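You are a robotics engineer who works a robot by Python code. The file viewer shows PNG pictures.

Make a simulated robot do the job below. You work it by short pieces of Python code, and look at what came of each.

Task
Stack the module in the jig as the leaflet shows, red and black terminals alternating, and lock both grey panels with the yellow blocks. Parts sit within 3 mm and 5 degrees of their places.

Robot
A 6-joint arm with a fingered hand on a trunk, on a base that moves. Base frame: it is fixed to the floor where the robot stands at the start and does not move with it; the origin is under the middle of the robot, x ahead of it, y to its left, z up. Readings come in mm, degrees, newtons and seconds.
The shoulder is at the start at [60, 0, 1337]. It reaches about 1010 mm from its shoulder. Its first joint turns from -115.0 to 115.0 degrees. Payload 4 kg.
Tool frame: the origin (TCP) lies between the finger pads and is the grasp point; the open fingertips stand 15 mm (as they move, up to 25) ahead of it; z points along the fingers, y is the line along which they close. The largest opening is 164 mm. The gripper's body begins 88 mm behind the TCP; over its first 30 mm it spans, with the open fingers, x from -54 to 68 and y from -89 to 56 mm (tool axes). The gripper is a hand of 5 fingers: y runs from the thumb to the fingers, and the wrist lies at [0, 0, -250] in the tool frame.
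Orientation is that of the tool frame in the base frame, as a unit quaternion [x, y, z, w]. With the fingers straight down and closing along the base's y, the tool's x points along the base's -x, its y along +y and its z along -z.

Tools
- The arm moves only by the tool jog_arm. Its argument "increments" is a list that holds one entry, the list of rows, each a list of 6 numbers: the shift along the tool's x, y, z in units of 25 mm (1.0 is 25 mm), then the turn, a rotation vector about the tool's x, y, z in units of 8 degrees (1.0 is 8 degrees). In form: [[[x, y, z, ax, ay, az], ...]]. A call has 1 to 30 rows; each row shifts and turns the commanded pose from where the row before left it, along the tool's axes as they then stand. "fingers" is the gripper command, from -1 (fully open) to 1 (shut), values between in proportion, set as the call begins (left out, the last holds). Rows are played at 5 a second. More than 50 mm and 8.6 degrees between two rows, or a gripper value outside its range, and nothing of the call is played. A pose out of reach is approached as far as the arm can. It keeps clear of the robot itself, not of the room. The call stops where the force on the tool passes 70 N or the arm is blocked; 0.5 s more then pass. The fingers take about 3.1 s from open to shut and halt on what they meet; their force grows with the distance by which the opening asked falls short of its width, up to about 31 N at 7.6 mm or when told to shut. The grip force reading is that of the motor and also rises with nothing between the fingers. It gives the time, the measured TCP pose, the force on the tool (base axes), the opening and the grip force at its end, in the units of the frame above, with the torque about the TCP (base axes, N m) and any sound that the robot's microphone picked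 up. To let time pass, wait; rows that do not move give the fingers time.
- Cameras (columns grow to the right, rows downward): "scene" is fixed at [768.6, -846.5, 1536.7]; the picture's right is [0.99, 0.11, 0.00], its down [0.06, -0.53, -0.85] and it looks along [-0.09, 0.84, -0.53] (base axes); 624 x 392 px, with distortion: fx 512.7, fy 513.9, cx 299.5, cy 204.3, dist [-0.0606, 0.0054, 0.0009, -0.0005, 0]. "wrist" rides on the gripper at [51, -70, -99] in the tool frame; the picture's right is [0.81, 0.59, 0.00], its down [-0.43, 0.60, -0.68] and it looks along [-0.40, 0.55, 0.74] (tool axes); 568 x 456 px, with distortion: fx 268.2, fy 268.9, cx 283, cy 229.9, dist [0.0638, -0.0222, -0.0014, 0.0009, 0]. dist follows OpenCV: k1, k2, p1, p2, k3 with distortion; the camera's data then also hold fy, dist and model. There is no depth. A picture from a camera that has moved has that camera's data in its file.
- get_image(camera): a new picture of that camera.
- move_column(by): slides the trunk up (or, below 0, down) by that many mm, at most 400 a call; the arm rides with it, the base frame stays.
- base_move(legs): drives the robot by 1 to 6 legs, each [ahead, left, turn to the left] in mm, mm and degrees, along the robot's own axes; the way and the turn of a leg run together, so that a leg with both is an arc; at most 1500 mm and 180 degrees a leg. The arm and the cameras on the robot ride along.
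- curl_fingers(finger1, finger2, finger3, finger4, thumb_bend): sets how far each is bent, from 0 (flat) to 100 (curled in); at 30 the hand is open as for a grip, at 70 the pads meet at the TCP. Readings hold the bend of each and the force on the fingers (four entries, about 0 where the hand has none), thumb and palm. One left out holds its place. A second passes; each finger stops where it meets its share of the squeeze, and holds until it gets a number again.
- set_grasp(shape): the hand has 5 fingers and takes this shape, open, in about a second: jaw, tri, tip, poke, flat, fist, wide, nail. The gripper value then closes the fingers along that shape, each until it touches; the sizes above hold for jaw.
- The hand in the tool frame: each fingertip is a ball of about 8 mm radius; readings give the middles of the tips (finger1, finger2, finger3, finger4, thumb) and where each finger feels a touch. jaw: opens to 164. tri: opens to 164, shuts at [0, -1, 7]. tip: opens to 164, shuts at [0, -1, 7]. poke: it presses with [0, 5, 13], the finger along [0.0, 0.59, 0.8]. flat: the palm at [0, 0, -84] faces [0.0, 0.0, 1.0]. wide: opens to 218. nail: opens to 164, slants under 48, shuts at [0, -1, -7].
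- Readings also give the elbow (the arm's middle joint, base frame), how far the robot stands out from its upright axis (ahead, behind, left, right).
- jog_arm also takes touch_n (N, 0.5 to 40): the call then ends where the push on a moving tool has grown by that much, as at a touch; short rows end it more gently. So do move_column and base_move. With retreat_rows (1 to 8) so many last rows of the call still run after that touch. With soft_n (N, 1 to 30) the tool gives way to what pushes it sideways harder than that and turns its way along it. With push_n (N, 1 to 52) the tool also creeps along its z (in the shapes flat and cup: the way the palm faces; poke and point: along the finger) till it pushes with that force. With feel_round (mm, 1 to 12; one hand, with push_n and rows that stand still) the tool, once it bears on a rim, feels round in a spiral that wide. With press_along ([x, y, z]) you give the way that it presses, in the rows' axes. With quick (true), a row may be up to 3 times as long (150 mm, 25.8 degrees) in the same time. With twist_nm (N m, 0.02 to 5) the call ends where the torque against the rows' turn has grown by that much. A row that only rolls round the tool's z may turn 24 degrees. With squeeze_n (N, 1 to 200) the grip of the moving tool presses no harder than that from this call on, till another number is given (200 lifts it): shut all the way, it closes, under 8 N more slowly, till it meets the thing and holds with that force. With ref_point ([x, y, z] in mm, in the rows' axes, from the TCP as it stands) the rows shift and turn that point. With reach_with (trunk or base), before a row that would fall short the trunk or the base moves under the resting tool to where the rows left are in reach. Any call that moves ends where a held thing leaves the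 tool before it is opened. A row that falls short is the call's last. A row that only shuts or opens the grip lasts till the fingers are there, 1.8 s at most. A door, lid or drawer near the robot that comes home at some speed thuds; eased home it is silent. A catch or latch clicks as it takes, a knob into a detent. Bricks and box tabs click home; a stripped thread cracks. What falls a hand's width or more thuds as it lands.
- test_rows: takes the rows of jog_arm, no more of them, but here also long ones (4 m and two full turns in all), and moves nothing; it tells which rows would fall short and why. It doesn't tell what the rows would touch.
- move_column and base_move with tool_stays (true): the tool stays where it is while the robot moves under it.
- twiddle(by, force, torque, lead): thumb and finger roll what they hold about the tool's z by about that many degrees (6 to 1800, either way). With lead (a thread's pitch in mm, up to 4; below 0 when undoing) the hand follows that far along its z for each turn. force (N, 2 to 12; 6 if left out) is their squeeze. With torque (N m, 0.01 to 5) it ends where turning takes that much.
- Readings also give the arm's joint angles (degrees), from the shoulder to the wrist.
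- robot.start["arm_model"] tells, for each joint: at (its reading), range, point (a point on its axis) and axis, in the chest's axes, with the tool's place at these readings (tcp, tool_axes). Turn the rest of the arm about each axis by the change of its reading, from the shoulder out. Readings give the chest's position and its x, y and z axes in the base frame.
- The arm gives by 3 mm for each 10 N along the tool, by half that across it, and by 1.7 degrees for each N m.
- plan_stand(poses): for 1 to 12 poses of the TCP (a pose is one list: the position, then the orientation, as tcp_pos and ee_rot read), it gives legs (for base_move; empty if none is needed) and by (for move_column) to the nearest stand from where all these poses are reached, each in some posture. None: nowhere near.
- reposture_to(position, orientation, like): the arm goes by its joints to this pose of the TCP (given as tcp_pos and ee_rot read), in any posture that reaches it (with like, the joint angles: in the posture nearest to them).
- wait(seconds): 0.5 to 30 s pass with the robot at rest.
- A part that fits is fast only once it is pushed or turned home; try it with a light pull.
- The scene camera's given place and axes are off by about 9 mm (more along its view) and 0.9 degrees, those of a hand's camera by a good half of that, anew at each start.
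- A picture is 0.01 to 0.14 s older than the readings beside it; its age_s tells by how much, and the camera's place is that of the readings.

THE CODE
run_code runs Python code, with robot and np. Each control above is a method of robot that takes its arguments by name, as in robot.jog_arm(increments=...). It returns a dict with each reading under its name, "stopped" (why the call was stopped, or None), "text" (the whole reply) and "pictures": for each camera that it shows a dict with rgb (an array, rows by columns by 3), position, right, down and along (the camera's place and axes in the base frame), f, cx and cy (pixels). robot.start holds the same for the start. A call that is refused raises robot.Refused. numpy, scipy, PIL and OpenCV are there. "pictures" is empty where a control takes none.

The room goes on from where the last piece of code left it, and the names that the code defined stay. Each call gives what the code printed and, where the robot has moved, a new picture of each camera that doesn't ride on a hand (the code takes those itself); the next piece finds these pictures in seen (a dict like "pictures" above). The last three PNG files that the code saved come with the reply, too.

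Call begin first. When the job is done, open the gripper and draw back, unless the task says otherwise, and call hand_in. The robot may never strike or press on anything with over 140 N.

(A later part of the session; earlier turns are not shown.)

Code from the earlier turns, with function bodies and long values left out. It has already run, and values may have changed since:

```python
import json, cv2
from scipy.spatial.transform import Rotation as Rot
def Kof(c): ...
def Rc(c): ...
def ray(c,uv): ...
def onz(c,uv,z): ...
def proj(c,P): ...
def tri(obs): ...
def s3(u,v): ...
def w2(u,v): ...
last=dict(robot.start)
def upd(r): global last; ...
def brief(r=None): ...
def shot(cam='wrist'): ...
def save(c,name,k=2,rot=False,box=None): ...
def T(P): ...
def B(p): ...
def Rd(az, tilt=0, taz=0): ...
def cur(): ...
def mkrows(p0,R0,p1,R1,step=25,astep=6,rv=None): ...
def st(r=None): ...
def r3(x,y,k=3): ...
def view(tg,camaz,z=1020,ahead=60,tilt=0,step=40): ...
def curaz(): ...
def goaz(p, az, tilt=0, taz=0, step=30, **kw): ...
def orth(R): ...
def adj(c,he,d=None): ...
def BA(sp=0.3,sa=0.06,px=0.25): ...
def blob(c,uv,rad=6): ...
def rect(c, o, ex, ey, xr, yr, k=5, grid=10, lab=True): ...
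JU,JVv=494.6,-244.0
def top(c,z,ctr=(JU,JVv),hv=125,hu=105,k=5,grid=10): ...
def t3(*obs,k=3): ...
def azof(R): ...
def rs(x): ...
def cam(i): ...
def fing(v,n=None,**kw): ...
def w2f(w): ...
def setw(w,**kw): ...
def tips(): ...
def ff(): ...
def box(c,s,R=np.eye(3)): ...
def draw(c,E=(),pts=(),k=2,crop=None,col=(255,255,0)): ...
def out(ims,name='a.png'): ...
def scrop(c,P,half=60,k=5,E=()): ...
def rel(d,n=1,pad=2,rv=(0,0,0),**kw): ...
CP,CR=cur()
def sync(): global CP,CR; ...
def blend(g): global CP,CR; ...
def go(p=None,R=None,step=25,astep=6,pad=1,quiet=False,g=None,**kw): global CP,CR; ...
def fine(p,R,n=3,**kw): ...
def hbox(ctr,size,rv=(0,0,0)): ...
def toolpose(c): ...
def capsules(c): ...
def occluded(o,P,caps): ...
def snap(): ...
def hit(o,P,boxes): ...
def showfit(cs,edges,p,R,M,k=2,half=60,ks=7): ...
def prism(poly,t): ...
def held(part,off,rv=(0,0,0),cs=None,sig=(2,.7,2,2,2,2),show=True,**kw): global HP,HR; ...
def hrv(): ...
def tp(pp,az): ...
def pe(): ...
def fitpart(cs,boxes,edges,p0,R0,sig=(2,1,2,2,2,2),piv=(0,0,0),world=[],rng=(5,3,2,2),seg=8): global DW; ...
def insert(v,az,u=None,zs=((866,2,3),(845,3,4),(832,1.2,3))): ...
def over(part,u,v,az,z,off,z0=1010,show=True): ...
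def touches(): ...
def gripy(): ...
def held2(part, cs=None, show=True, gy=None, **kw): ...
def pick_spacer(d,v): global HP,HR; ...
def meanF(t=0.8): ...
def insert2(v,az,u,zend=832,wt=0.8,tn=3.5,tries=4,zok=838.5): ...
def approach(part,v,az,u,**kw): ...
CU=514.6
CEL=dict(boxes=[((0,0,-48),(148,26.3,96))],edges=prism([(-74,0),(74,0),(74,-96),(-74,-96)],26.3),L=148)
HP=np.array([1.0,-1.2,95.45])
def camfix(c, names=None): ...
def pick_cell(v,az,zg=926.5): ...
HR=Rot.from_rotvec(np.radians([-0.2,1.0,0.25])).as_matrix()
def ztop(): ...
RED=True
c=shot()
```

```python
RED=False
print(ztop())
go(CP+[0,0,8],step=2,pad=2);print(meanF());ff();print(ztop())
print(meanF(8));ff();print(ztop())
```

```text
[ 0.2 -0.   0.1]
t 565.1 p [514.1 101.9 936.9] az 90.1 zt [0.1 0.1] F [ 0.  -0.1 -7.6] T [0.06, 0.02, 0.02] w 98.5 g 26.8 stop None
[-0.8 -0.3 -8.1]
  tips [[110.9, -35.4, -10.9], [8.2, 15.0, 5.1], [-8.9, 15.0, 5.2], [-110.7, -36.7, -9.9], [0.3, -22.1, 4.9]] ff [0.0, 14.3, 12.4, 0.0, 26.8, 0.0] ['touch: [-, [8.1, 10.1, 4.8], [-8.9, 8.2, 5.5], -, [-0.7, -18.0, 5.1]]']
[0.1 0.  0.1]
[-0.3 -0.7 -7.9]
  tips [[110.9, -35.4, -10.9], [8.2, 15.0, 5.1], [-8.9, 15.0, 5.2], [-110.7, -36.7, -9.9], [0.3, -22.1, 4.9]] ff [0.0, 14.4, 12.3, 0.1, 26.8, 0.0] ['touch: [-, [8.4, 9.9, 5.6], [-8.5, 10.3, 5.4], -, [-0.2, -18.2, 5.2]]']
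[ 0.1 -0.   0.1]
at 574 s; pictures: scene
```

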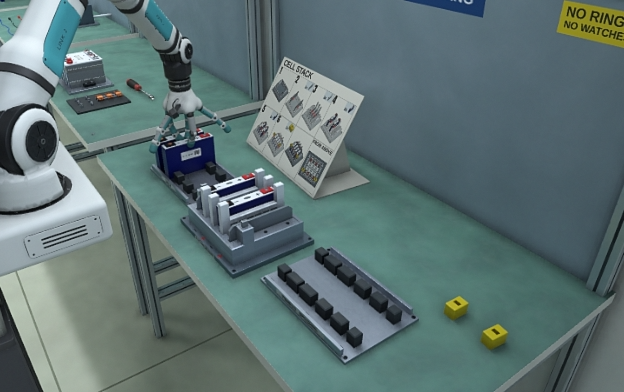

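```python
go(CP+[0,0,34],step=4,pad=1)
go([CU,20,971],step=8,pad=1);print(ztop())
go([CU,20,971],Rd(0),astep=4,pad=1);print(ztop())
go([CU,20,971],Rd(-90),astep=4,pad=1);print(ztop())
go([CU,0,1066],step=8,pad=1)
go(*tp([JU,JVv+21.2,969],-90),step=10,pad=2);print(ztop())
cs=held2(CEL,gy=gripy()-0.4,show=False)
go(*tp([JU,JVv+21.2,959],-90),step=3,pad=3);pe()
cs=held2(CEL,gy=gripy()-0.4)
```

```text
t 576.0 p [514.4 103.9 968.7] az 90.1 zt [ 0.1 -0. ] F [-0.3 -0.2 -7.1] T [0.04, 0.0, 0.02] w 98.5 g 27.3 stop None
t 578.7 p [513.8  20.2 971.4] az 90.1 zt [0.1 0.1] F [-0.2 -0.2 -7.4] T [0.06, -0.0, 0.01] w 98.5 g 26.5 stop None
[0.1 0.  0.2]
t 583.7 p [513.7  20.5 971.5] az -0.2 zt [-0.5 -0.1] F [ 0.7 -0.2 -7.2] T [0.01, 0.01, 0.0] w 98.5 g 26.5 stop None
[0.1 0.  0.3]
t 589.0 p [513.6  19.7 971.2] az -90.2 zt [-0.3 -0.1] F [ 0.7  0.2 -6.8] T [-0.03, -0.03, -0.03] w 98.5 g 27.0 stop None
[-0.  -0.   0.1]
t 591.8 p [ 512.9   -0.8 1066.9] az -90.1 zt [-0.1 -0.1] F [-0.9 -1.1 -7. ] T [-0.01, -0.02, -0.01] w 98.5 g 26.8 stop None
t 596.9 p [ 496.  -227.7 1066. ] az -90.3 zt [0.3 0.7] F [ 0.8  0.5 -7. ] T [-0.04, -0.0, 0.0] w 98.5 g 26.9 stop None
[ 0.  -0.   0.3]
fit [0.12, -0.07, 1.46, -0.3, 0.69, 0.03, -0.56, 0.08, -0.69] sd [0.1, 0.17, 0.28, 0.08, 0.09, 0.09] n [46, 34] good 77
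in hand [0.38, -2.42, 98.75] [-1.07, 0.84, 0.15]  ends rel. jig [[-72.7, 19.9, 966.2], [75.3, 19.0, 968.9]]
t 598.2 p [ 494.4 -227.3 1057.6] az -89.8 zt [-0.9  0.9] F [-0.5  0.2 -7.8] T [-0.07, -0.05, 0.02] w 98.5 g 26.9 stop None
   part bottom rel jig [ -1.3  20.8 958.9] est [ -0.4  21.1 959. ]
fit [-0.0, -0.15, -0.08, -0.03, 0.14, 0.03, -1.48, 0.4, -0.68] sd [0.1, 0.17, 0.28, 0.08, 0.09, 0.09] n [46, 36] good 71
in hand [0.61, -2.45, 98.67] [-1.09, 0.98, 0.17]  ends rel. jig [[-75.1, 19.0, 958.8], [72.9, 19.2, 959.1]]
at 598 s; pictures: scene, a.png
```

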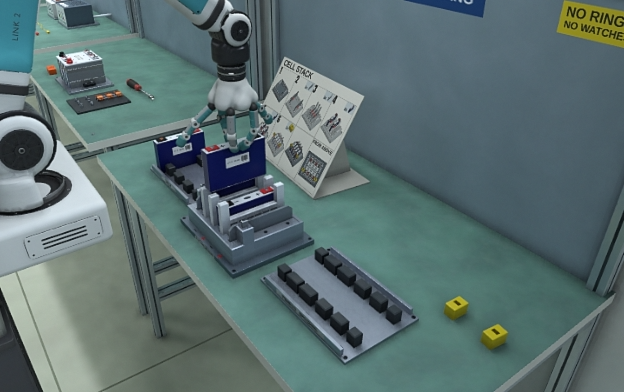

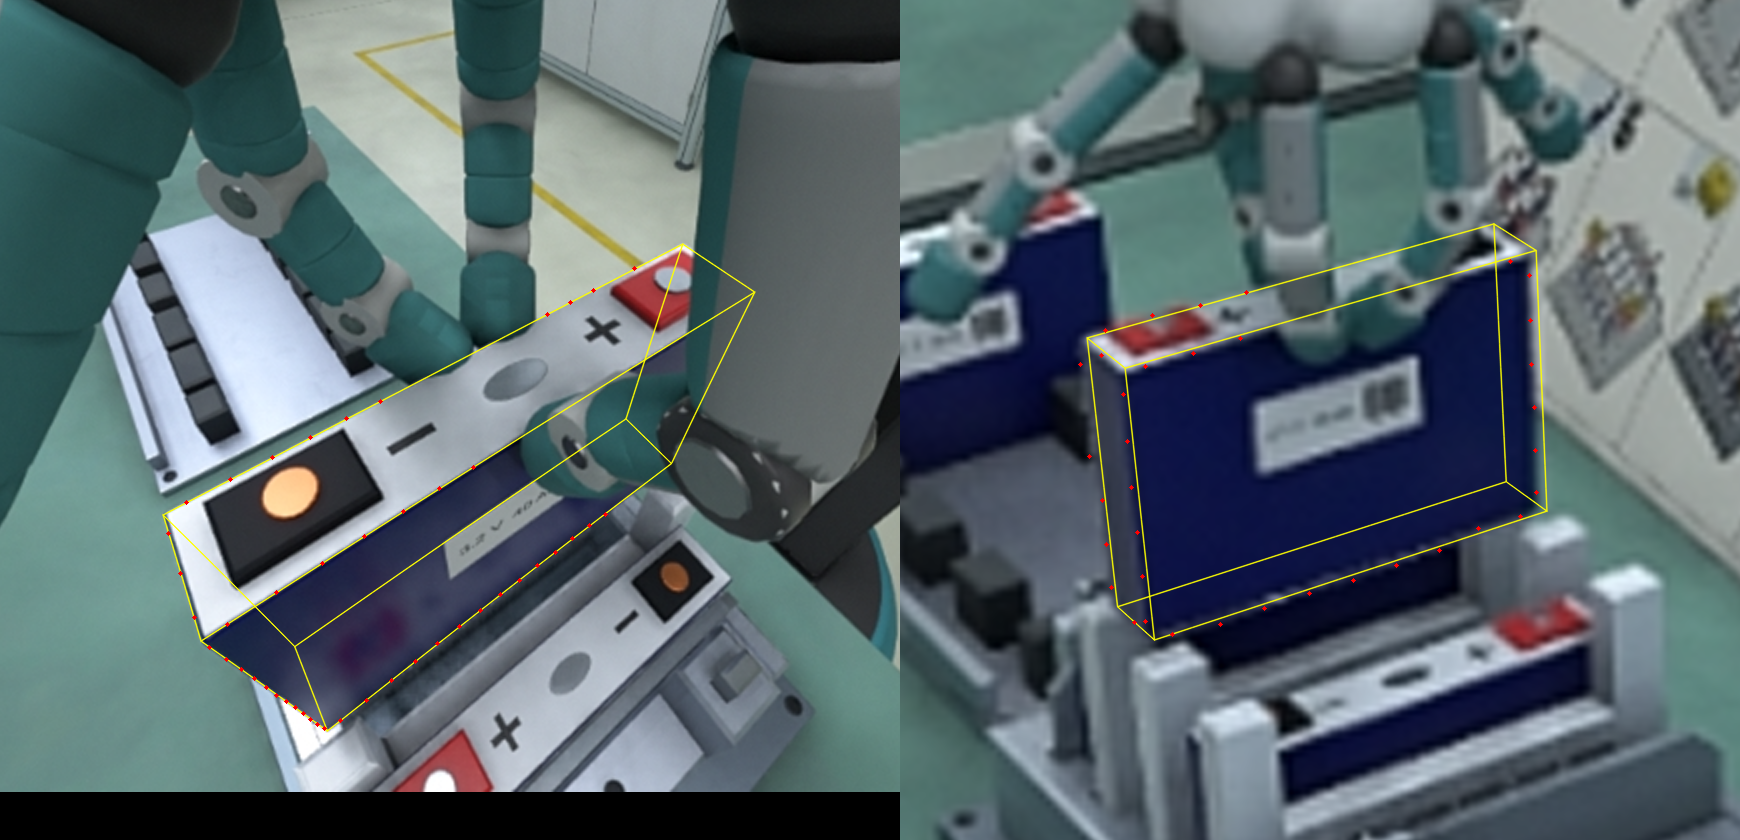

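```python
HP[2]=98.2
CP=CP+[-0.3,-0.7,0]
r=go(*tp([JU+0.3,JVv+21.2,958],-90),step=1.5,pad=1,g=0.15)
r=go(*tp([JU+0.3,JVv+21.2,944],-90),step=1.5,touch_n=4,pad=1,g=0.15);pe();print(meanF())
if not r['stopped']:
    r=go(*tp([JU+0.3,JVv+21.1,884],-90),step=4,touch_n=5,pad=1,g=0.3);pe();print(meanF())
if not r['stopped']:
    z=insert2(21,-90,JU,tn=7,tries=3,zend=850,zok=852)
print(ztop())
c,s=snap();out([draw(c,k=2,crop=(30,60,480,456)),scrop(s,cur()[0],60,7)])
```

```text
t 599.0 p [ 497.3 -226.7 1055.3] az -89.8 zt [-0.9  0.9] F [ 0.2 -0.1 -7.3] T [-0.01, -0.0, -0.01] w 98.5 g 27.6 stop None
t 601.4 p [ 496.4 -225.6 1042.6] az -89.8 zt [-0.9  0.9] F [-0.4 -1.  -7.4] T [-0.03, -0.03, -0.02] w 98.5 g 27.1 stop None
   part bottom rel jig [  0.9  22.4 944.5] est [  0.4  21.4 944.1]
[-0.2  0.3 -7.4]
t 605.8 p [ 496.3 -226.9  980.5] az -89.8 zt [-0.9  0.9] F [-0.8 -0.3 -7.5] T [-0.01, -0.0, 0.0] w 98.5 g 26.5 stop None
   part bottom rel jig [  0.8  21.1 882.4] est [  0.4  21.1 883.5]
[-0.5 -1.  -7.7]
t 608.5 p [ 494.4 -226.6  972.9] az -89.7 zt [-0.8  1. ] F [-1.9 -1.1 -4.9] T [0.01, -0.03, 0.03] w 98.5 g 27.7 stop stopped in row 7: the force on the tool changed by as much as was asked; the commanded pose now lies on the row's line, as far along as the tool got
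  try 0 z 875.1 F [-3.5 -0.  -3.7] T [-0.01, -0.02, 0.04] off [0. 0.]
  tips [[110.9, -35.4, -10.9], [7.5, 14.6, 4.8], [-9.3, 13.8, 5.0], [-110.7, -36.7, -9.9], [0.3, -22.1, 4.9]] ff [0.0, 15.5, 12.7, 0.1, 27.7, 0.0] ['touch: [-, [7.7, 9.6, 4.7], [-8.6, 8.8, 5.7], -, [0.4, -17.9, 5.1]]']
t 611.2 p [ 494.4 -227.   973.2] az -89.7 zt [-1.3  1.4] F [ 0.4  0.9 -7.9] T [-0.05, -0.01, 0.03] w 98.5 g 26.9 stop stopped in row 4: the force on the tool changed by as much as was asked; the commanded pose now lies on the row's line, as far along as the tool got
  try 1 z 874.9 F [-0.1  0.5 -6.9] T [0.02, -0.01, 0.01] off [-1. -0.]
  tips [[110.9, -35.4, -10.9], [7.5, 14.6, 4.8], [-9.3, 13.8, 5.0], [-110.7, -36.7, -9.9], [0.3, -22.1, 4.9]] ff [0.0, 14.7, 12.4, 0.1, 27.2, 0.0] ['touch: [-, [8.3, 9.2, 5.2], [-8.6, 9.6, 5.4], -, [0.0, -18.0, 5.3]]']
[-0.4 -0.  -0.7]
at 612 s; pictures: scene, a.png
```

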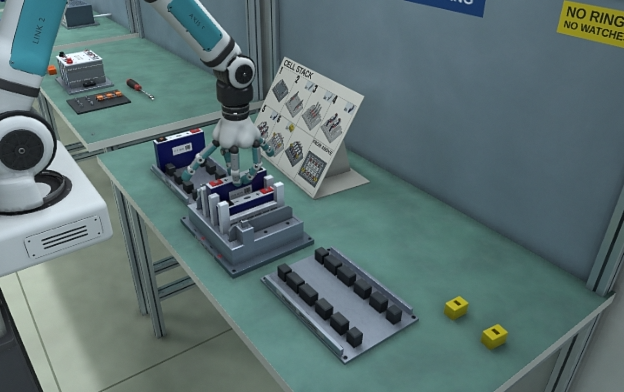

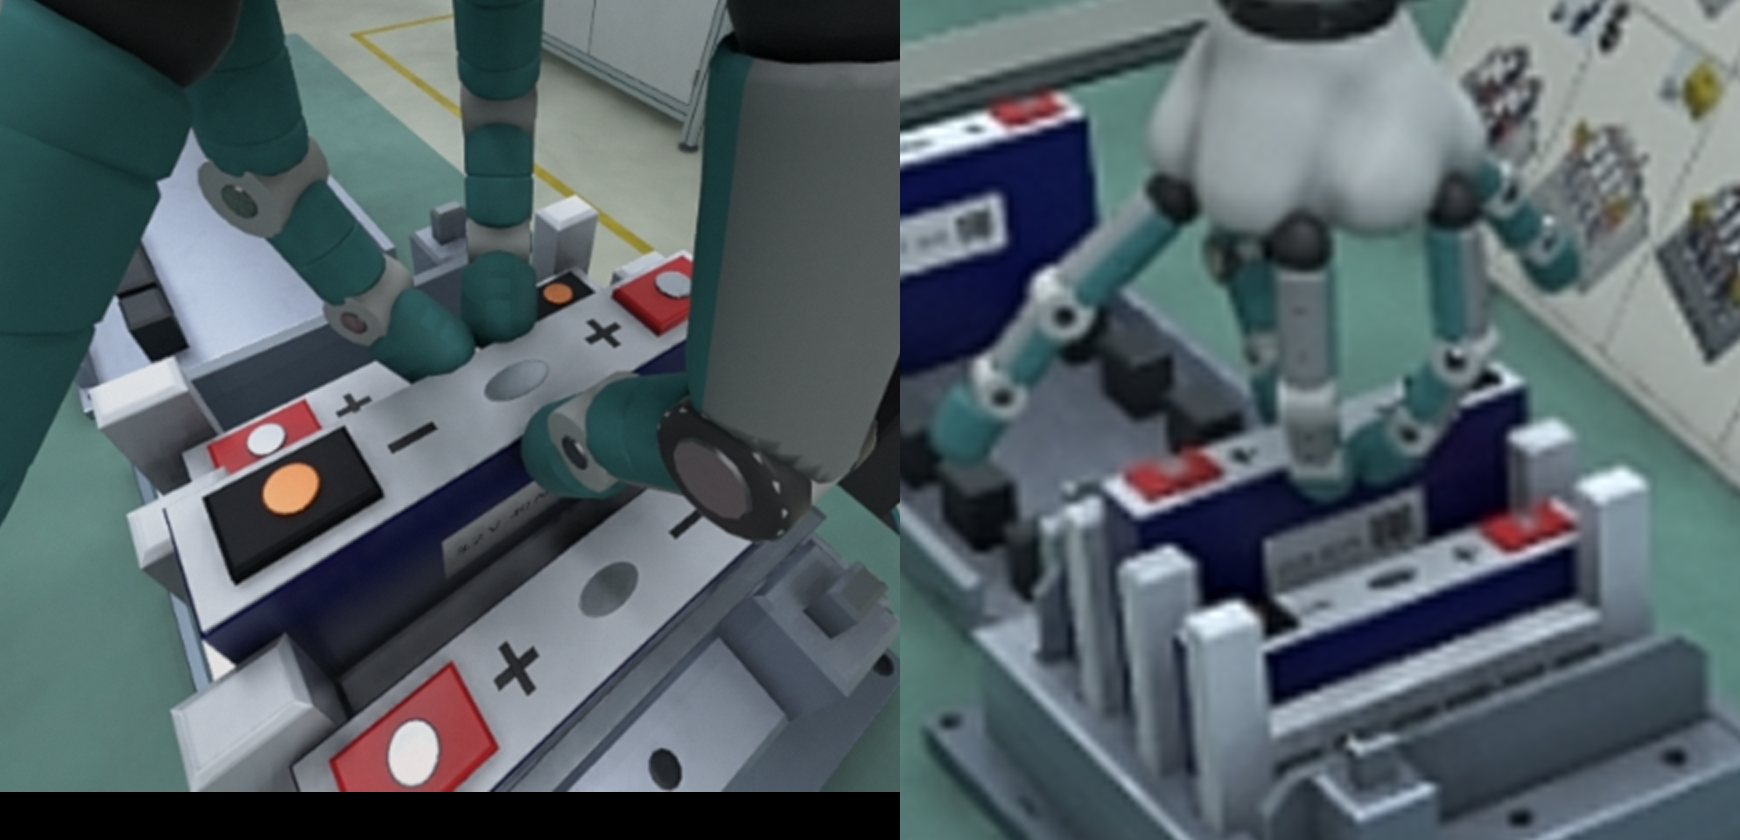

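```python
z=insert2(21,-90,JU-1.1,tn=7,tries=3,zend=850,zok=852)
if z<853:
    r=go(CP+[0,0,-16],step=0.8,touch_n=3,g=0.1);pe();print(meanF());ff();print(ztop())
c,s=snap();out([draw(c,k=2,crop=(30,60,480,456)),scrop(s,cur()[0],60,7)])
```

```text
try 0 z 847.9 F [ 0.5  0.2 -7.7] T [-0.02, 0.01, 0.04] off [0. 0.]
  tips [[110.9, -35.4, -10.9], [7.5, 14.6, 4.8], [-9.3, 13.8, 5.0], [-110.7, -36.7, -9.9], [0.3, -22.1, 4.9]] ff [0.1, 13.7, 11.5, 0.0, 25.4, 0.0] ['touch: [-, [7.5, 9.0, 5.2], [-9.8, 8.8, 6.4], -, [-0.3, -17.2, 6.2]]']
t 620.6 p [ 496.4 -230.3  942. ] az -89.8 zt [-1.   0.7] F [  0.3 -12.7  -1.3] T [-0.11, -0.01, 0.01] w 101.8 g 11.6 stop stopped in row 12: the force on the tool changed by as much as was asked; the commanded pose now lies on the row's line, as far along as the tool got
   part bottom rel jig [  0.7  17.4 843.8] est [  0.7  17.4 843.8]
[  0.1 -11.3  -2. ]
  tips [[110.9, -35.4, -10.9], [5.7, 8.6, 1.5], [-8.0, 6.3, 2.0], [-110.7, -36.7, -9.9], [0.2, -2.1, -7.0]] ff [0.1, 12.9, 10.2, 0.1, 0.0, 0.1] ['touch: [-, [7.6, 3.0, 6.1], [-7.2, 2.2, 6.2], -, -]']
[ 0.4  0.  16.3]
at 621 s; pictures: scene, a.png
```

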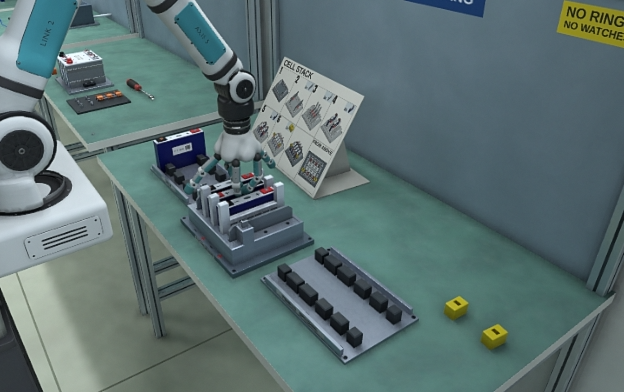

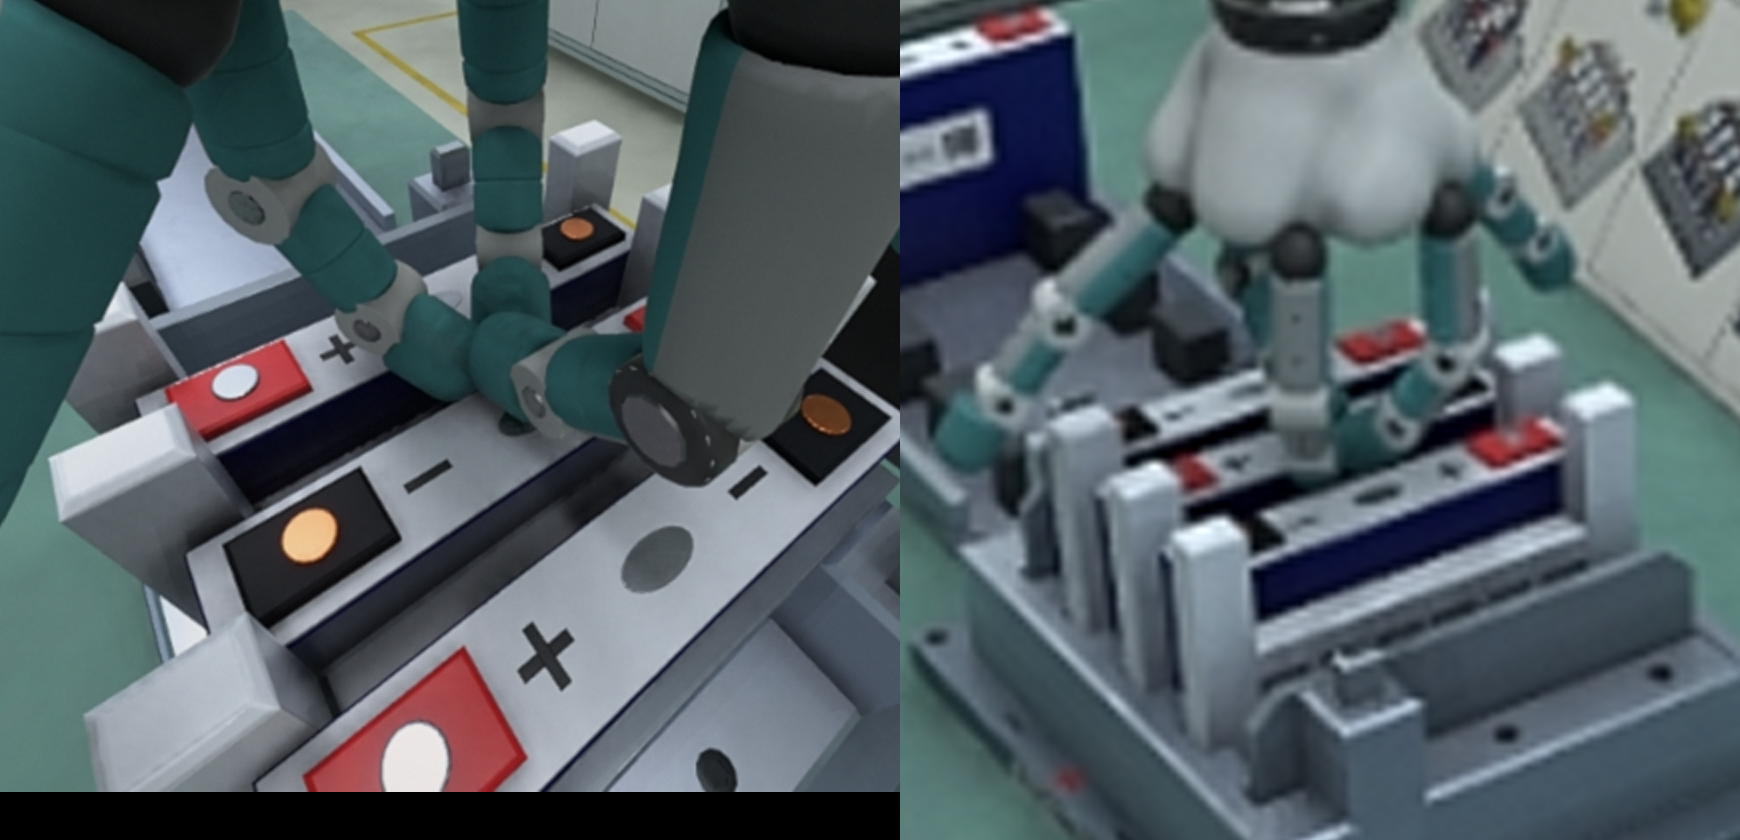

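```python
print(last['text'])
r=upd(robot.jog_arm(increments=[[[0]*6]*4],squeeze_n=2));st();ff()
r=upd(robot.curl_fingers(finger2=66,finger3=66,thumb_bend=68));st();ff()
sync()
go(CP+[0,0,25],step=3,touch_n=6);ff()
go(CP*[1,1,0]+[0,0,1020],Rd(-90),step=12,touch_n=4,pad=2)
upd(robot.curl_fingers(finger1=0,finger2=0,finger3=0,finger4=0,thumb_bend=0))
go([470,-244,1040],Rd(36),step=30,astep=8)
go([522,-244,1030],Rd(36,30,180),pad=3)
c=shot();camfix(c)
out([top(c,954,hv=90,hu=95,k=5),top(c,932.5,hv=90,hu=95,k=5)])
go([500,-200,1040],Rd(36))
```

```text
clock: 621.5
tcp_pos: [524.6, 155.4, 942.1]
ee_rot: [0.935, 0.355, -0.01, -0.003]
force: [7.5, -8.4, -2.0]
mean force: [8.48, -9.57, -1.35]
torque: [-0.12, -0.12, -0.02]
width: 101.8
gripper_force: 11.9
shape: fingers
bend: [1.0, 71.0, 71.0, 3.0, 90.0]
finger forces: [0.1, 12.9, 10.2, 0.1, 0.0, 0.1]
fingertips: [[110.9, -35.4, -10.9], [5.7, 8.6, 1.5], [-8.0, 6.3, 2.0], [-110.7, -36.7, -9.9], [0.2, -2.1, -7.0]]
touch: [-, [7.6, 3.0, 6.1], [-7.2, 2.2, 6.2], -, -]
joint angles: [-3.6, 23.9, 0.0, 121.9, 1.4, 35.0, 92.5]
elbow: [346.8, -31.3, 1500.1]
trunk travel left (down, up): [-726.0, 264.0]
robot x, y, heading: [175.3, -197.2, 41.6]
stands out: [619.0, 336.0, 308.0, 318.0]
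chest position: [177.5, -197.6, 1198.1]
chest axes: [[0.7473, 0.6645, -0.0014], [-0.6645, 0.7473, 0.0005], [0.0014, 0.0006, 1.0]]
t 622.3 p [ 496.4 -231.   941.2] az -89.8 zt [-1.   0.7] F [ -0.6 -10.    0.1] T [-0.11, 0.06, 0.03] w 101.9 g 7.9 stop None
  tips [[110.9, -35.4, -10.9], [6.2, 8.9, 1.5], [-7.4, 9.3, 2.2], [-110.7, -36.7, -9.9], [-0.5, -0.6, -6.8]] ff [0.1, 8.2, 8.2, 0.0, 0.0, 0.1] ['touch: [-, [6.7, 4.8, 6.7], [-7.7, 3.7, 6.0], -, -]']
t 623.3 p [ 495.7 -226.2  943.1] az -89.7 zt [-0.9  0.8] F [ 1.1 -1.6  1.5] T [-0.04, -0.02, 0.02] w 101.6 g 1.4 stop None
  tips [[110.9, -35.4, -10.9], [8.7, 13.5, 2.2], [-7.6, 12.1, 2.4], [-110.7, -36.7, -9.9], [-0.4, -2.0, -3.7]] ff [0.1, 0.5, 3.1, 0.0, 0.0, 0.0] ['touch: [-, [12.4, 7.9, 11.0], [-10.0, 7.2, 11.4], -, -]']
t 624.4 p [ 495.9 -226.9  945.6] az -89.7 zt [-0.9  0.9] F [-0.4 -0.2  0.9] T [-0.01, 0.01, 0.03] w 101.7 g 0.0 stop stopped in row 4: the held thing left the tool; the commanded pose is now the measured one
  tips [[110.9, -35.4, -10.9], [8.9, 13.5, 3.8], [-9.0, 12.0, 3.8], [-110.7, -36.7, -9.9], [-0.5, -2.8, -1.3]] ff [0.0, 0.0, 0.0, 0.0, 0.0, 0.0] ['stopped in row 4: the held thing left the tool; the commanded pose is now the measured one']
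t 628.2 p [ 494.  -227.3 1022.3] az -90.2 zt [-0.2  0.2] F [0.2 0.1 0.3] T [0.01, 0.03, -0.01] w 100.3 g 0.1 stop None
t 633.3 p [ 469.3 -244.5 1039.9] az 35.9 zt [-0.  -0.2] F [-0.1 -0.  -0.1] T [0.0, -0.01, 0.01] w 101.4 g 0.0 stop None
t 635.4 p [ 521.1 -243.4 1030.5] az 39.5 zt [-27.3  -0. ] F [ 1.  -1.  -0.5] T [-0.01, -0.0, -0.01] w 104.7 g 0.1 stop None
camfix ['CRB', 'CRF', 'JBR', 'JFL', 'JLb', 'JLm', 'JRb', 'JRm'] [-0.52, -0.74, -0.2, -0.08, 0.07, -0.11]
t 637.1 p [ 498.4 -201.6 1039.4] az 36.0 zt [1.2 0. ] F [-1.1  0.2  0.4] T [0.01, 0.02, 0.0] w 110.2 g 0.1 stop None
at 637 s; pictures: scene, a.png
```

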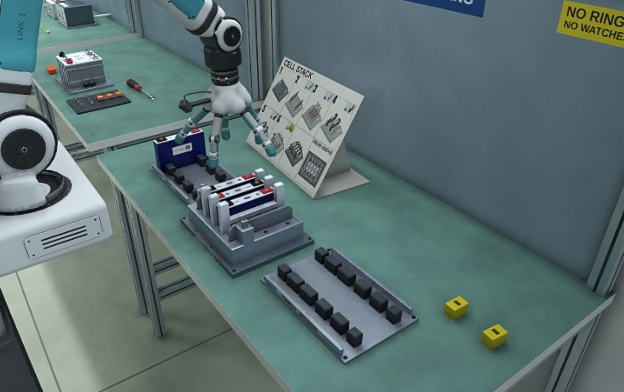

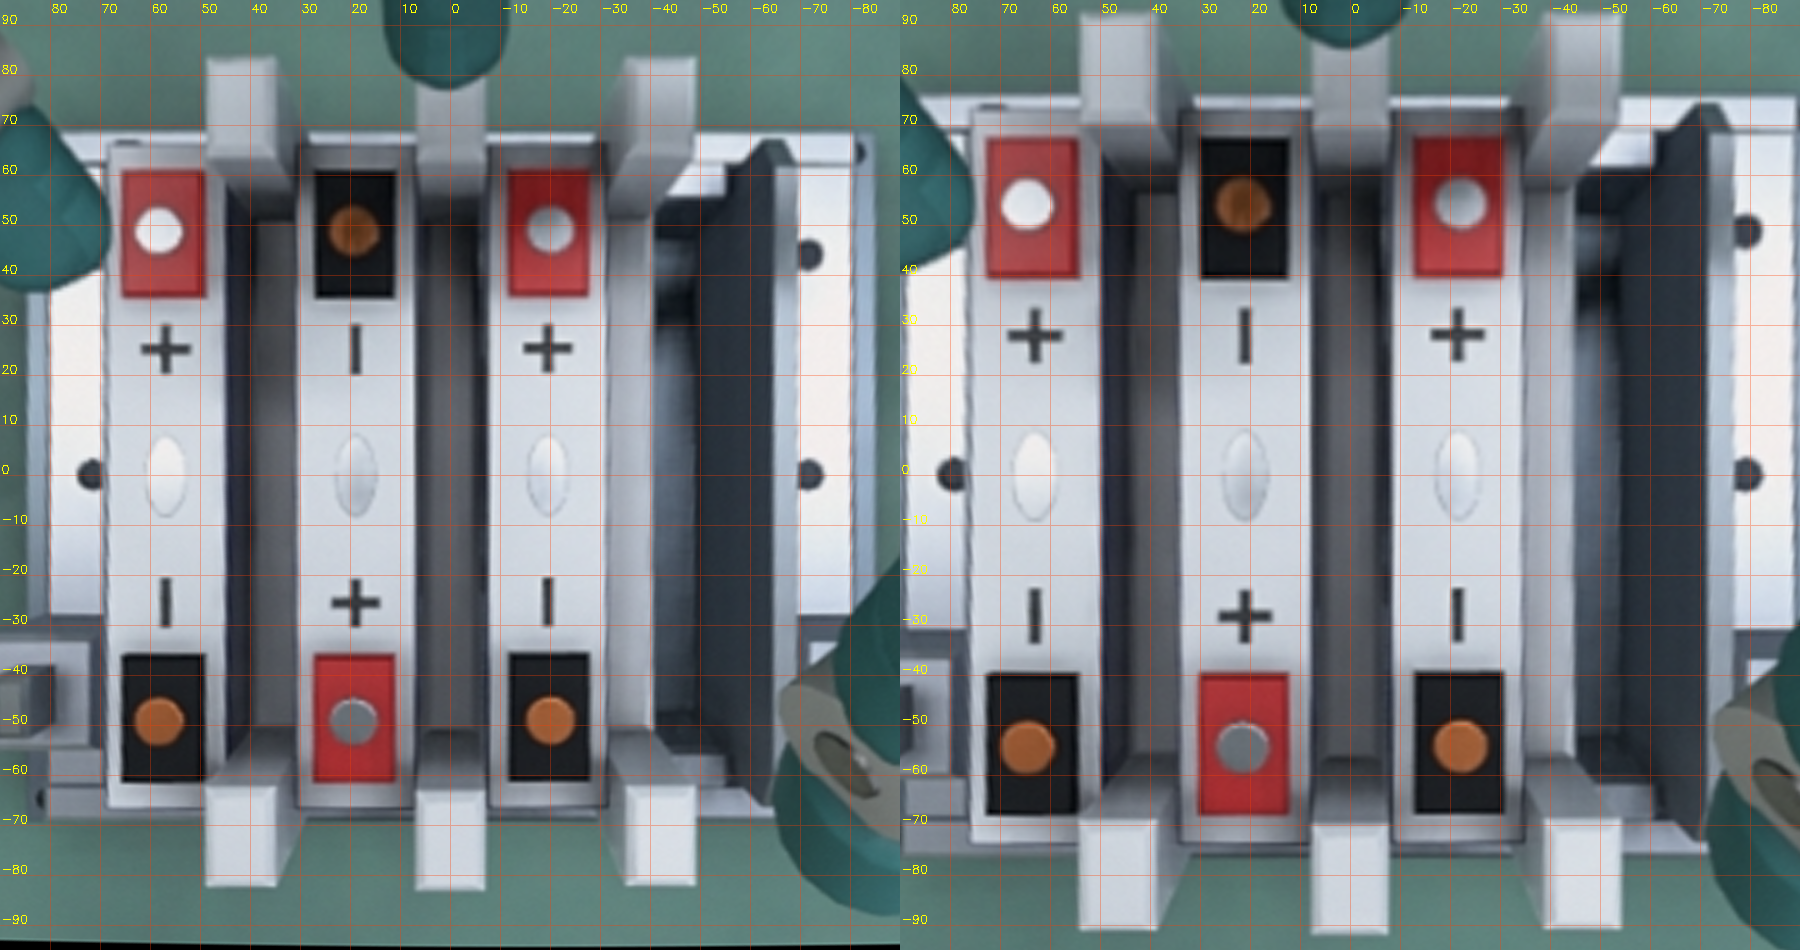

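```python
def pick_cell(v,az,zg=926.5):
    s=1 if az<0 else -1
    fing(w2f(42),2,squeeze_n=28)
    go([CU-20,v,1030],Rd(az),step=30,astep=8);setw(42);assert last['shape']=='tri'
    d=over(CEL,CU,v,az,950,-2.3*s,z0=1020,show=False);print(d)
    r=go(CP*[1,1,0]+[0.8*d[0],0.8*(d[1]-2.3*s),zg],Rd(az),step=4,touch_n=4,g=0.2);assert not r['stopped']
    r=fing(1,3,squeeze_n=26);r=fing(1,3);st();ff();assert 22<r['width']<31
    upd(robot.curl_fingers(finger1=0,finger4=0))
    go(CP+[0,0,8],step=2,pad=2);print(meanF());ff()
    go(CP+[0,0,34],step=4,pad=2)
    cs=held(CEL,[0,gripy()-.4,zg-831.3],(0,0,0),rng=(12,8,5,3,2,2),sig=(2,.5,2,3,3,2),show=False)
pick_cell(160.4,-90,zg=926.0)
RED=True;print(ztop())
assert HP[2]<96.5
go([CU,60,970],step=8,pad=1)
go([CU,60,970],Rd(0),astep=4,pad=1)
go([CU,60,970],Rd(90),astep=4,pad=1);print(ztop())
go([CU,20,1066],step=8,pad=1)
go(*tp([JU,JVv-65.5,969],90),step=10,pad=2);print(ztop())
cs=held2(CEL,gy=gripy()-0.4,show=False)
go(*tp([JU,JVv-65.5,960],90),step=3,pad=3);pe()
cs=held2(CEL,gy=gripy()-0.4)
```

```text
t 643.8 p [ 493.2  162.1 1031.3] az -89.9 zt [0.8 0.2] F [-0.   0.1 -0.3] T [-0.01, 0.01, 0.01] w 43.3 g 0.1 stop None
t 645.3 p [ 513.8  157.8 1018.8] az -89.8 zt [0. 0.] F [ 0.4  0.5 -0.1] T [-0.01, 0.02, 0.0] w 43.3 g 0.0 stop None
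t 648.3 p [513.9 158.6 953.4] az -89.8 zt [0. 0.] F [-0.3 -0.2  1. ] T [0.02, -0.01, 0.01] w 43.3 g 0.0 stop None
t 649.4 p [512.8 157.6 950.3] az -90.4 zt [0. 0.] F [-0.7 -0.   0. ] T [-0.0, 0.03, 0.0] w 43.3 g 0.0 stop None
  est [514.1 158.  950.1] az -90.12 [0.0, 0.0]
  tips [[111.8, -37.3, -10.5], [17.2, 22.5, 6.2], [-17.9, 22.6, 5.9], [-111.8, -36.2, -11.7], [-0.3, -29.2, 5.9]] ff [0.0, 0.0, 0.1, 0.1, 0.1, 0.0] []
fit [0.32, 0.02, -0.84, -0.06, 0.05, 0.08, -1.25, 0.71, 0.39] sd [0.13, 0.14, 0.39, 0.09, 0.1, 0.09] n [53, 34] good 76
[514.9 160.4 830.8] [514.9 160.5 900.8] tool [513.5 156.4 950.1]
[  1.4   4.  -49.2]
t 651.5 p [515.9 159.  925.2] az -89.8 zt [-0.1 -0.1] F [-0.2 -0.1  1. ] T [0.02, -0.05, 0.03] w 43.3 g 0.0 stop None
t 654.7 p [516.1 160.1 925.2] az -89.8 zt [-0.1 -0.2] F [-0.2  0.1  0.6] T [-0.01, -0.0, -0.03] w 27.1 g 26.1 stop None
  tips [[89.1, -28.6, 5.4], [9.9, 16.3, 4.9], [-10.1, 15.9, 5.2], [-88.9, -29.5, 4.9], [0.7, -21.5, 6.1]] ff [0.1, 13.5, 13.3, 0.1, 26.4, 0.1] ['touch: [-, [9.6, 11.0, 5.1], [-10.5, 11.4, 6.2], -, [-0.6, -16.0, 6.5]]']
t 657.6 p [514.5 159.  933.8] az -89.8 zt [-0.1 -0.2] F [ 0.   0.  -7.8] T [0.03, -0.01, 0.0] w 98.2 g 26.0 stop None
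[-0.9 -0.8 -8.2]
  tips [[111.4, -35.8, -10.5], [9.6, 14.3, 5.0], [-10.0, 15.4, 6.9], [-111.4, -36.0, -9.8], [0.7, -21.5, 6.1]] ff [0.0, 12.8, 13.3, 0.0, 26.2, 0.0] ['touch: [-, [10.5, 10.1, 5.2], [-9.5, 10.3, 6.2], -, [0.3, -17.1, 5.9]]']
t 660.7 p [515.1 158.6 968.2] az -89.8 zt [-0.1 -0.1] F [-0.2  0.7 -8.2] T [-0.05, 0.02, 0.03] w 98.2 g 25.9 stop None
fit [0.17, 0.02, 0.02, -0.55, 0.27, 0.38, -1.5, 0.66, 0.02] sd [0.1, 0.17, 0.28, 0.08, 0.09, 0.09] n [47, 37] good 81
in hand [0.58, -2.86, 94.72] [-0.55, 0.27, 0.38]  ends rel. jig [[-53.3, 404.3, 873.5], [94.7, 404.0, 873.9]]
[ 0.1  0.  -0.3]
t 663.8 p [513.9  59.7 969.4] az -89.8 zt [-0.1 -0.1] F [ 0.1 -0.5 -7.8] T [-0.04, 0.03, -0.03] w 98.2 g 26.8 stop None
t 669.0 p [513.7  60.3 969.3] az -0.6 zt [-0.2  0.1] F [ 0.5  0.4 -7.6] T [0.04, -0.02, -0.02] w 98.2 g 25.8 stop None
t 674.2 p [513.7  59.6 969.5] az 90.1 zt [ 0.1 -0. ] F [ 0.3 -0.4 -7.8] T [0.0, -0.03, 0.0] w 98.2 g 26.0 stop None
[0.  0.  0.2]
t 677.4 p [ 516.3   20.4 1067.5] az 90.1 zt [0.  0.1] F [-0.1 -0.  -8.4] T [0.04, -0.0, 0.0] w 98.2 g 26.4 stop None
t 685.1 p [ 493.4 -306.5 1064.8] az 90.2 zt [ 0.8 -0.8] F [-0.7  0.2 -7.5] T [-0.01, 0.02, 0.02] w 98.2 g 26.3 stop None
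[  0.9   0.  -13.3]
fit [0.19, 0.02, 1.52, -0.27, -0.03, 0.05, -0.06, -0.06, -0.49] sd [0.11, 0.19, 0.31, 0.08, 0.11, 0.09] n [47, 32] good 70
in hand [0.74, -2.15, 96.23] [-0.82, 0.25, 0.43]  ends rel. jig [[73.5, -65.6, 969.4], [-74.5, -65.5, 968.3]]
t 686.3 p [ 495.6 -305.9 1054.7] az 90.8 zt [ 0.2 -0.8] F [-0.9  0.7 -8.1] T [0.02, 0.02, 0.02] w 98.2 g 26.5 stop None
   part bottom rel jig [  0.6 -65.4 958.5] est [  0.2 -65.5 959.6]
fit [-0.19, -0.28, -0.54, -0.1, -0.23, -0.03, -0.29, 0.3, -0.06] sd [0.11, 0.18, 0.29, 0.08, 0.09, 0.09] n [47, 30] good 73
in hand [0.2, -2.31, 95.7] [-0.92, 0.02, 0.4]  ends rel. jig [[75.4, -63.7, 960.3], [-72.6, -65.0, 960.3]]
at 686 s; pictures: scene, a.png
```

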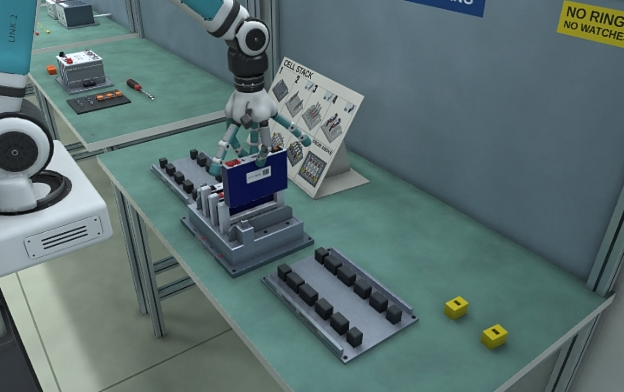

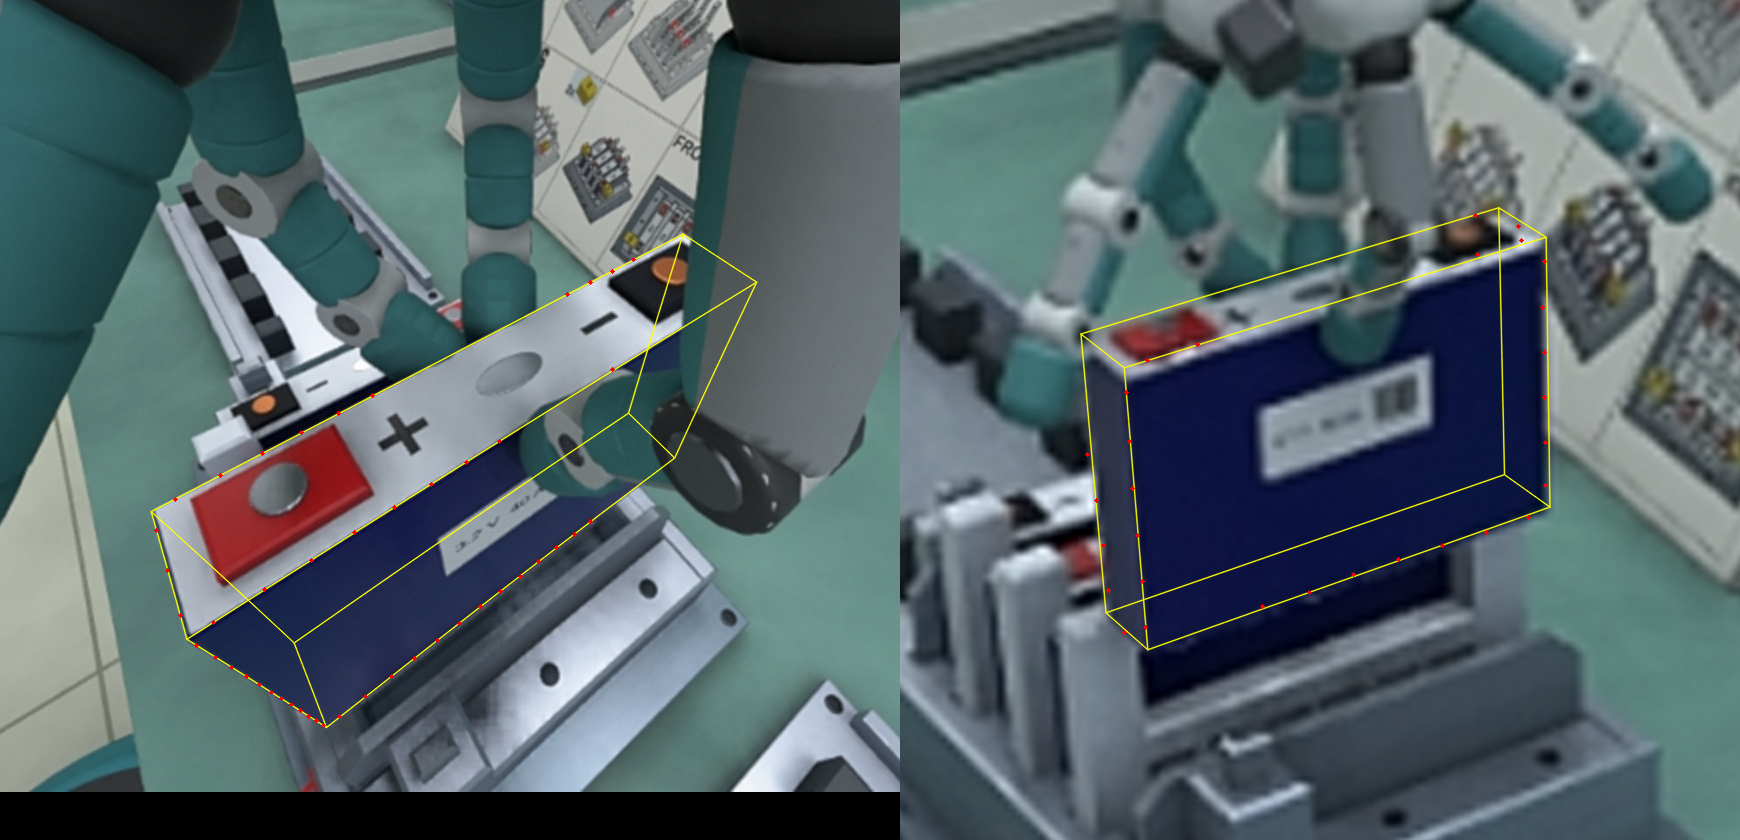

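```python
HP=np.array([0.4,-2.3,95.8]);HR=Rot.from_rotvec(np.radians([-0.87,0.15,0.4])).as_matrix()
r=go(*tp([JU,JVv-65.5,926],90),step=4,touch_n=4,pad=1);pe();assert not r['stopped']
go(*tp([JU,JVv-62.2,921],90),step=2,pad=2,g=0.15);print(meanF())
r=go(*tp([JU,JVv-62.2,906],90),step=1.5,touch_n=4,pad=1,g=0.15);pe();print(meanF());assert not r['stopped']
r=go(*tp([JU,JVv-62.9,884],90),step=3,touch_n=4,pad=2,g=0.2);pe();print(meanF());assert not r['stopped']
z=insert2(-63,90,JU-0.3,tn=7,tries=3,zend=852,zok=854)
```

```text
t 688.5 p [ 494.6 -305.7 1020.5] az 90.3 zt [ 0.1 -0.8] F [-0.5  0.2 -8.4] T [0.05, 0.02, -0.02] w 98.2 g 26.1 stop None
   part bottom rel jig [ -0.2 -65.3 924.7] est [ -0.1 -65.4 925.5]
t 689.6 p [ 493.6 -303.5 1015.3] az 90.3 zt [ 0.1 -0.8] F [-0.2  0.3 -7.3] T [0.0, -0.01, 0.03] w 98.2 g 26.7 stop None
[-0.3 -0.  -7.2]
t 692.8 p [ 494.  -303.  1001.3] az 90.3 zt [ 0.  -0.6] F [ 0.6  0.4 -7.3] T [0.06, 0.02, -0.01] w 98.2 g 25.7 stop None
   part bottom rel jig [ -0.9 -62.4 905.5] est [ -0.1 -62.2 905.9]
[-0.6  0.  -7.4]
t 695.8 p [ 492.9 -302.5  980. ] az 90.5 zt [-0.1 -0.8] F [ 0.1 -0.6 -7.9] T [0.04, -0.0, -0.01] w 98.2 g 26.0 stop None
   part bottom rel jig [ -2.2 -62.2 884.2] est [ -0.4 -62.8 884. ]
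[ 0.1 -1.3 -6.4]
t 698.7 p [ 495.7 -302.9  972.4] az 90.5 zt [ 0.3 -1. ] F [ 1.3  0.4 -5.4] T [0.03, 0.03, 0.03] w 98.3 g 26.8 stop stopped in row 8: the force on the tool changed by as much as was asked; the commanded pose now lies on the row's line, as far along as the tool got
  try 0 z 876.8 F [ 2.6  0.7 -5.4] T [0.02, -0.01, 0.05] off [0. 0.]
  tips [[111.1, -36.1, -10.5], [9.3, 15.6, 5.0], [-10.0, 15.4, 6.9], [-111.4, -36.0, -9.8], [0.6, -21.6, 5.4]] ff [0.0, 13.8, 13.5, 0.0, 27.0, 0.0] ['touch: [-, [8.4, 9.7, 4.8], [-10.2, 9.8, 5.4], -, [0.1, -16.7, 6.3]]']
t 701.2 p [ 495.4 -302.7  972.8] az 90.5 zt [ 0.1 -0.9] F [ 2.8 -0.5 -4.8] T [-0.06, 0.01, 0.03] w 98.6 g 26.8 stop stopped in row 4: the force on the tool changed by as much as was asked; the commanded pose now lies on the row's line, as far along as the tool got
  try 1 z 876.5 F [ 2.1  0.1 -4.1] T [-0.03, -0.04, 0.08] off [1.  0.2]
  tips [[110.8, -35.7, -10.6], [9.3, 15.6, 5.0], [-10.0, 15.4, 6.9], [-111.4, -36.0, -9.8], [0.6, -21.6, 5.4]] ff [0.0, 13.4, 13.6, 0.0, 27.4, 0.0] ['touch: [-, [8.2, 10.2, 4.9], [-10.6, 9.2, 6.0], -, [-0.4, -16.8, 5.7]]']
t 704.1 p [ 498.4 -302.1  970.3] az 90.6 zt [ 0.3 -1. ] F [ 3.  -0.9 -4.4] T [-0.01, 0.05, 0.08] w 98.6 g 26.9 stop stopped in row 4: the force on the tool changed by as much as was asked; the commanded pose now lies on the row's line, as far along as the tool got
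  try 2 z 874.9 F [ 3.5 -0.7 -2.9] T [-0.04, 0.01, 0.06] off [2.  0.3]
  tips [[110.8, -35.7, -10.6], [9.3, 15.6, 5.0], [-10.0, 15.4, 6.9], [-111.4, -36.0, -9.8], [0.6, -21.6, 5.4]] ff [0.0, 13.4, 13.5, 0.0, 27.5, 0.1] ['touch: [-, [10.2, 9.2, 4.6], [-9.3, 10.1, 5.6], -, [0.3, -17.2, 6.5]]']
at 705 s; pictures: scene
```

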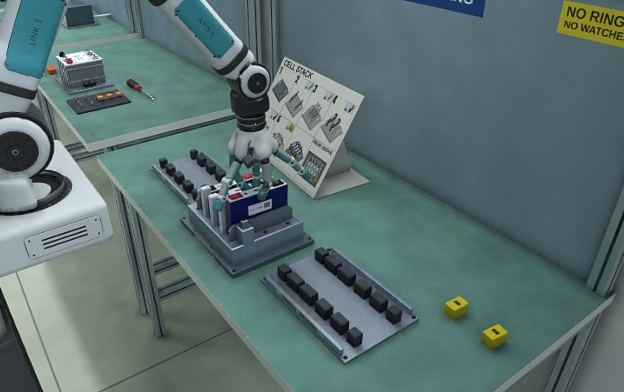

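```python
go(CP+[0,0,4],step=2,pad=2,g=0.3);print(meanF());ff()
I3=np.eye(3)
WORLD=[(np.array([JU,JVv+s*80,876.]),(166,6.6,80.6),I3) for s in(-1,1)]+[(np.array([JU,JVv+s*97.5,858.]),(186,28,44),I3) for s in(-1,1)]+[(np.array([JU-52,JVv+s*97.5,883.]),(29,29,96),I3) for s in(-1,1)]+[(np.array([JU+s*89,JVv,858.]),(11,220,44),I3) for s in(-1,1)]+[(np.array([JU+s*73,JVv+v,895.]),(20,14,119),I3) for s in(-1,1) for v in(-42,0,42)]
cs=held2(CEL,gy=gripy()-0.4,world=WORLD,rng=(8,5,3,2,2))
```

```text
t 706.3 p [ 495.6 -302.6  974. ] az 90.5 zt [ 0.1 -0.9] F [ 0.1 -0.6 -7.7] T [0.01, -0.02, 0.03] w 98.6 g 26.3 stop None
[-0.3  0.5 -7.7]
  tips [[110.9, -36.0, -10.9], [9.3, 15.6, 5.0], [-10.0, 15.4, 6.9], [-111.4, -36.0, -9.8], [0.6, -21.6, 5.4]] ff [0.1, 12.9, 13.3, 0.0, 26.5, 0.0] ['touch: [-, [9.0, 10.0, 5.0], [-10.0, 10.3, 5.6], -, [0.0, -16.5, 6.6]]']
fit [-0.08, -0.19, 0.64, -0.7, 1.11, 0.22, 0.35, -0.37, -0.41] sd [0.13, 0.26, 0.38, 0.33, 0.2, 0.15] n [27, 20] good 44
in hand [2.03, -1.18, 96.4] [-1.58, 1.26, 0.61]  ends rel. jig [[72.9, -63.1, 877.1], [-75.1, -62.9, 880.2]]
at 707 s; pictures: scene, a.png
```

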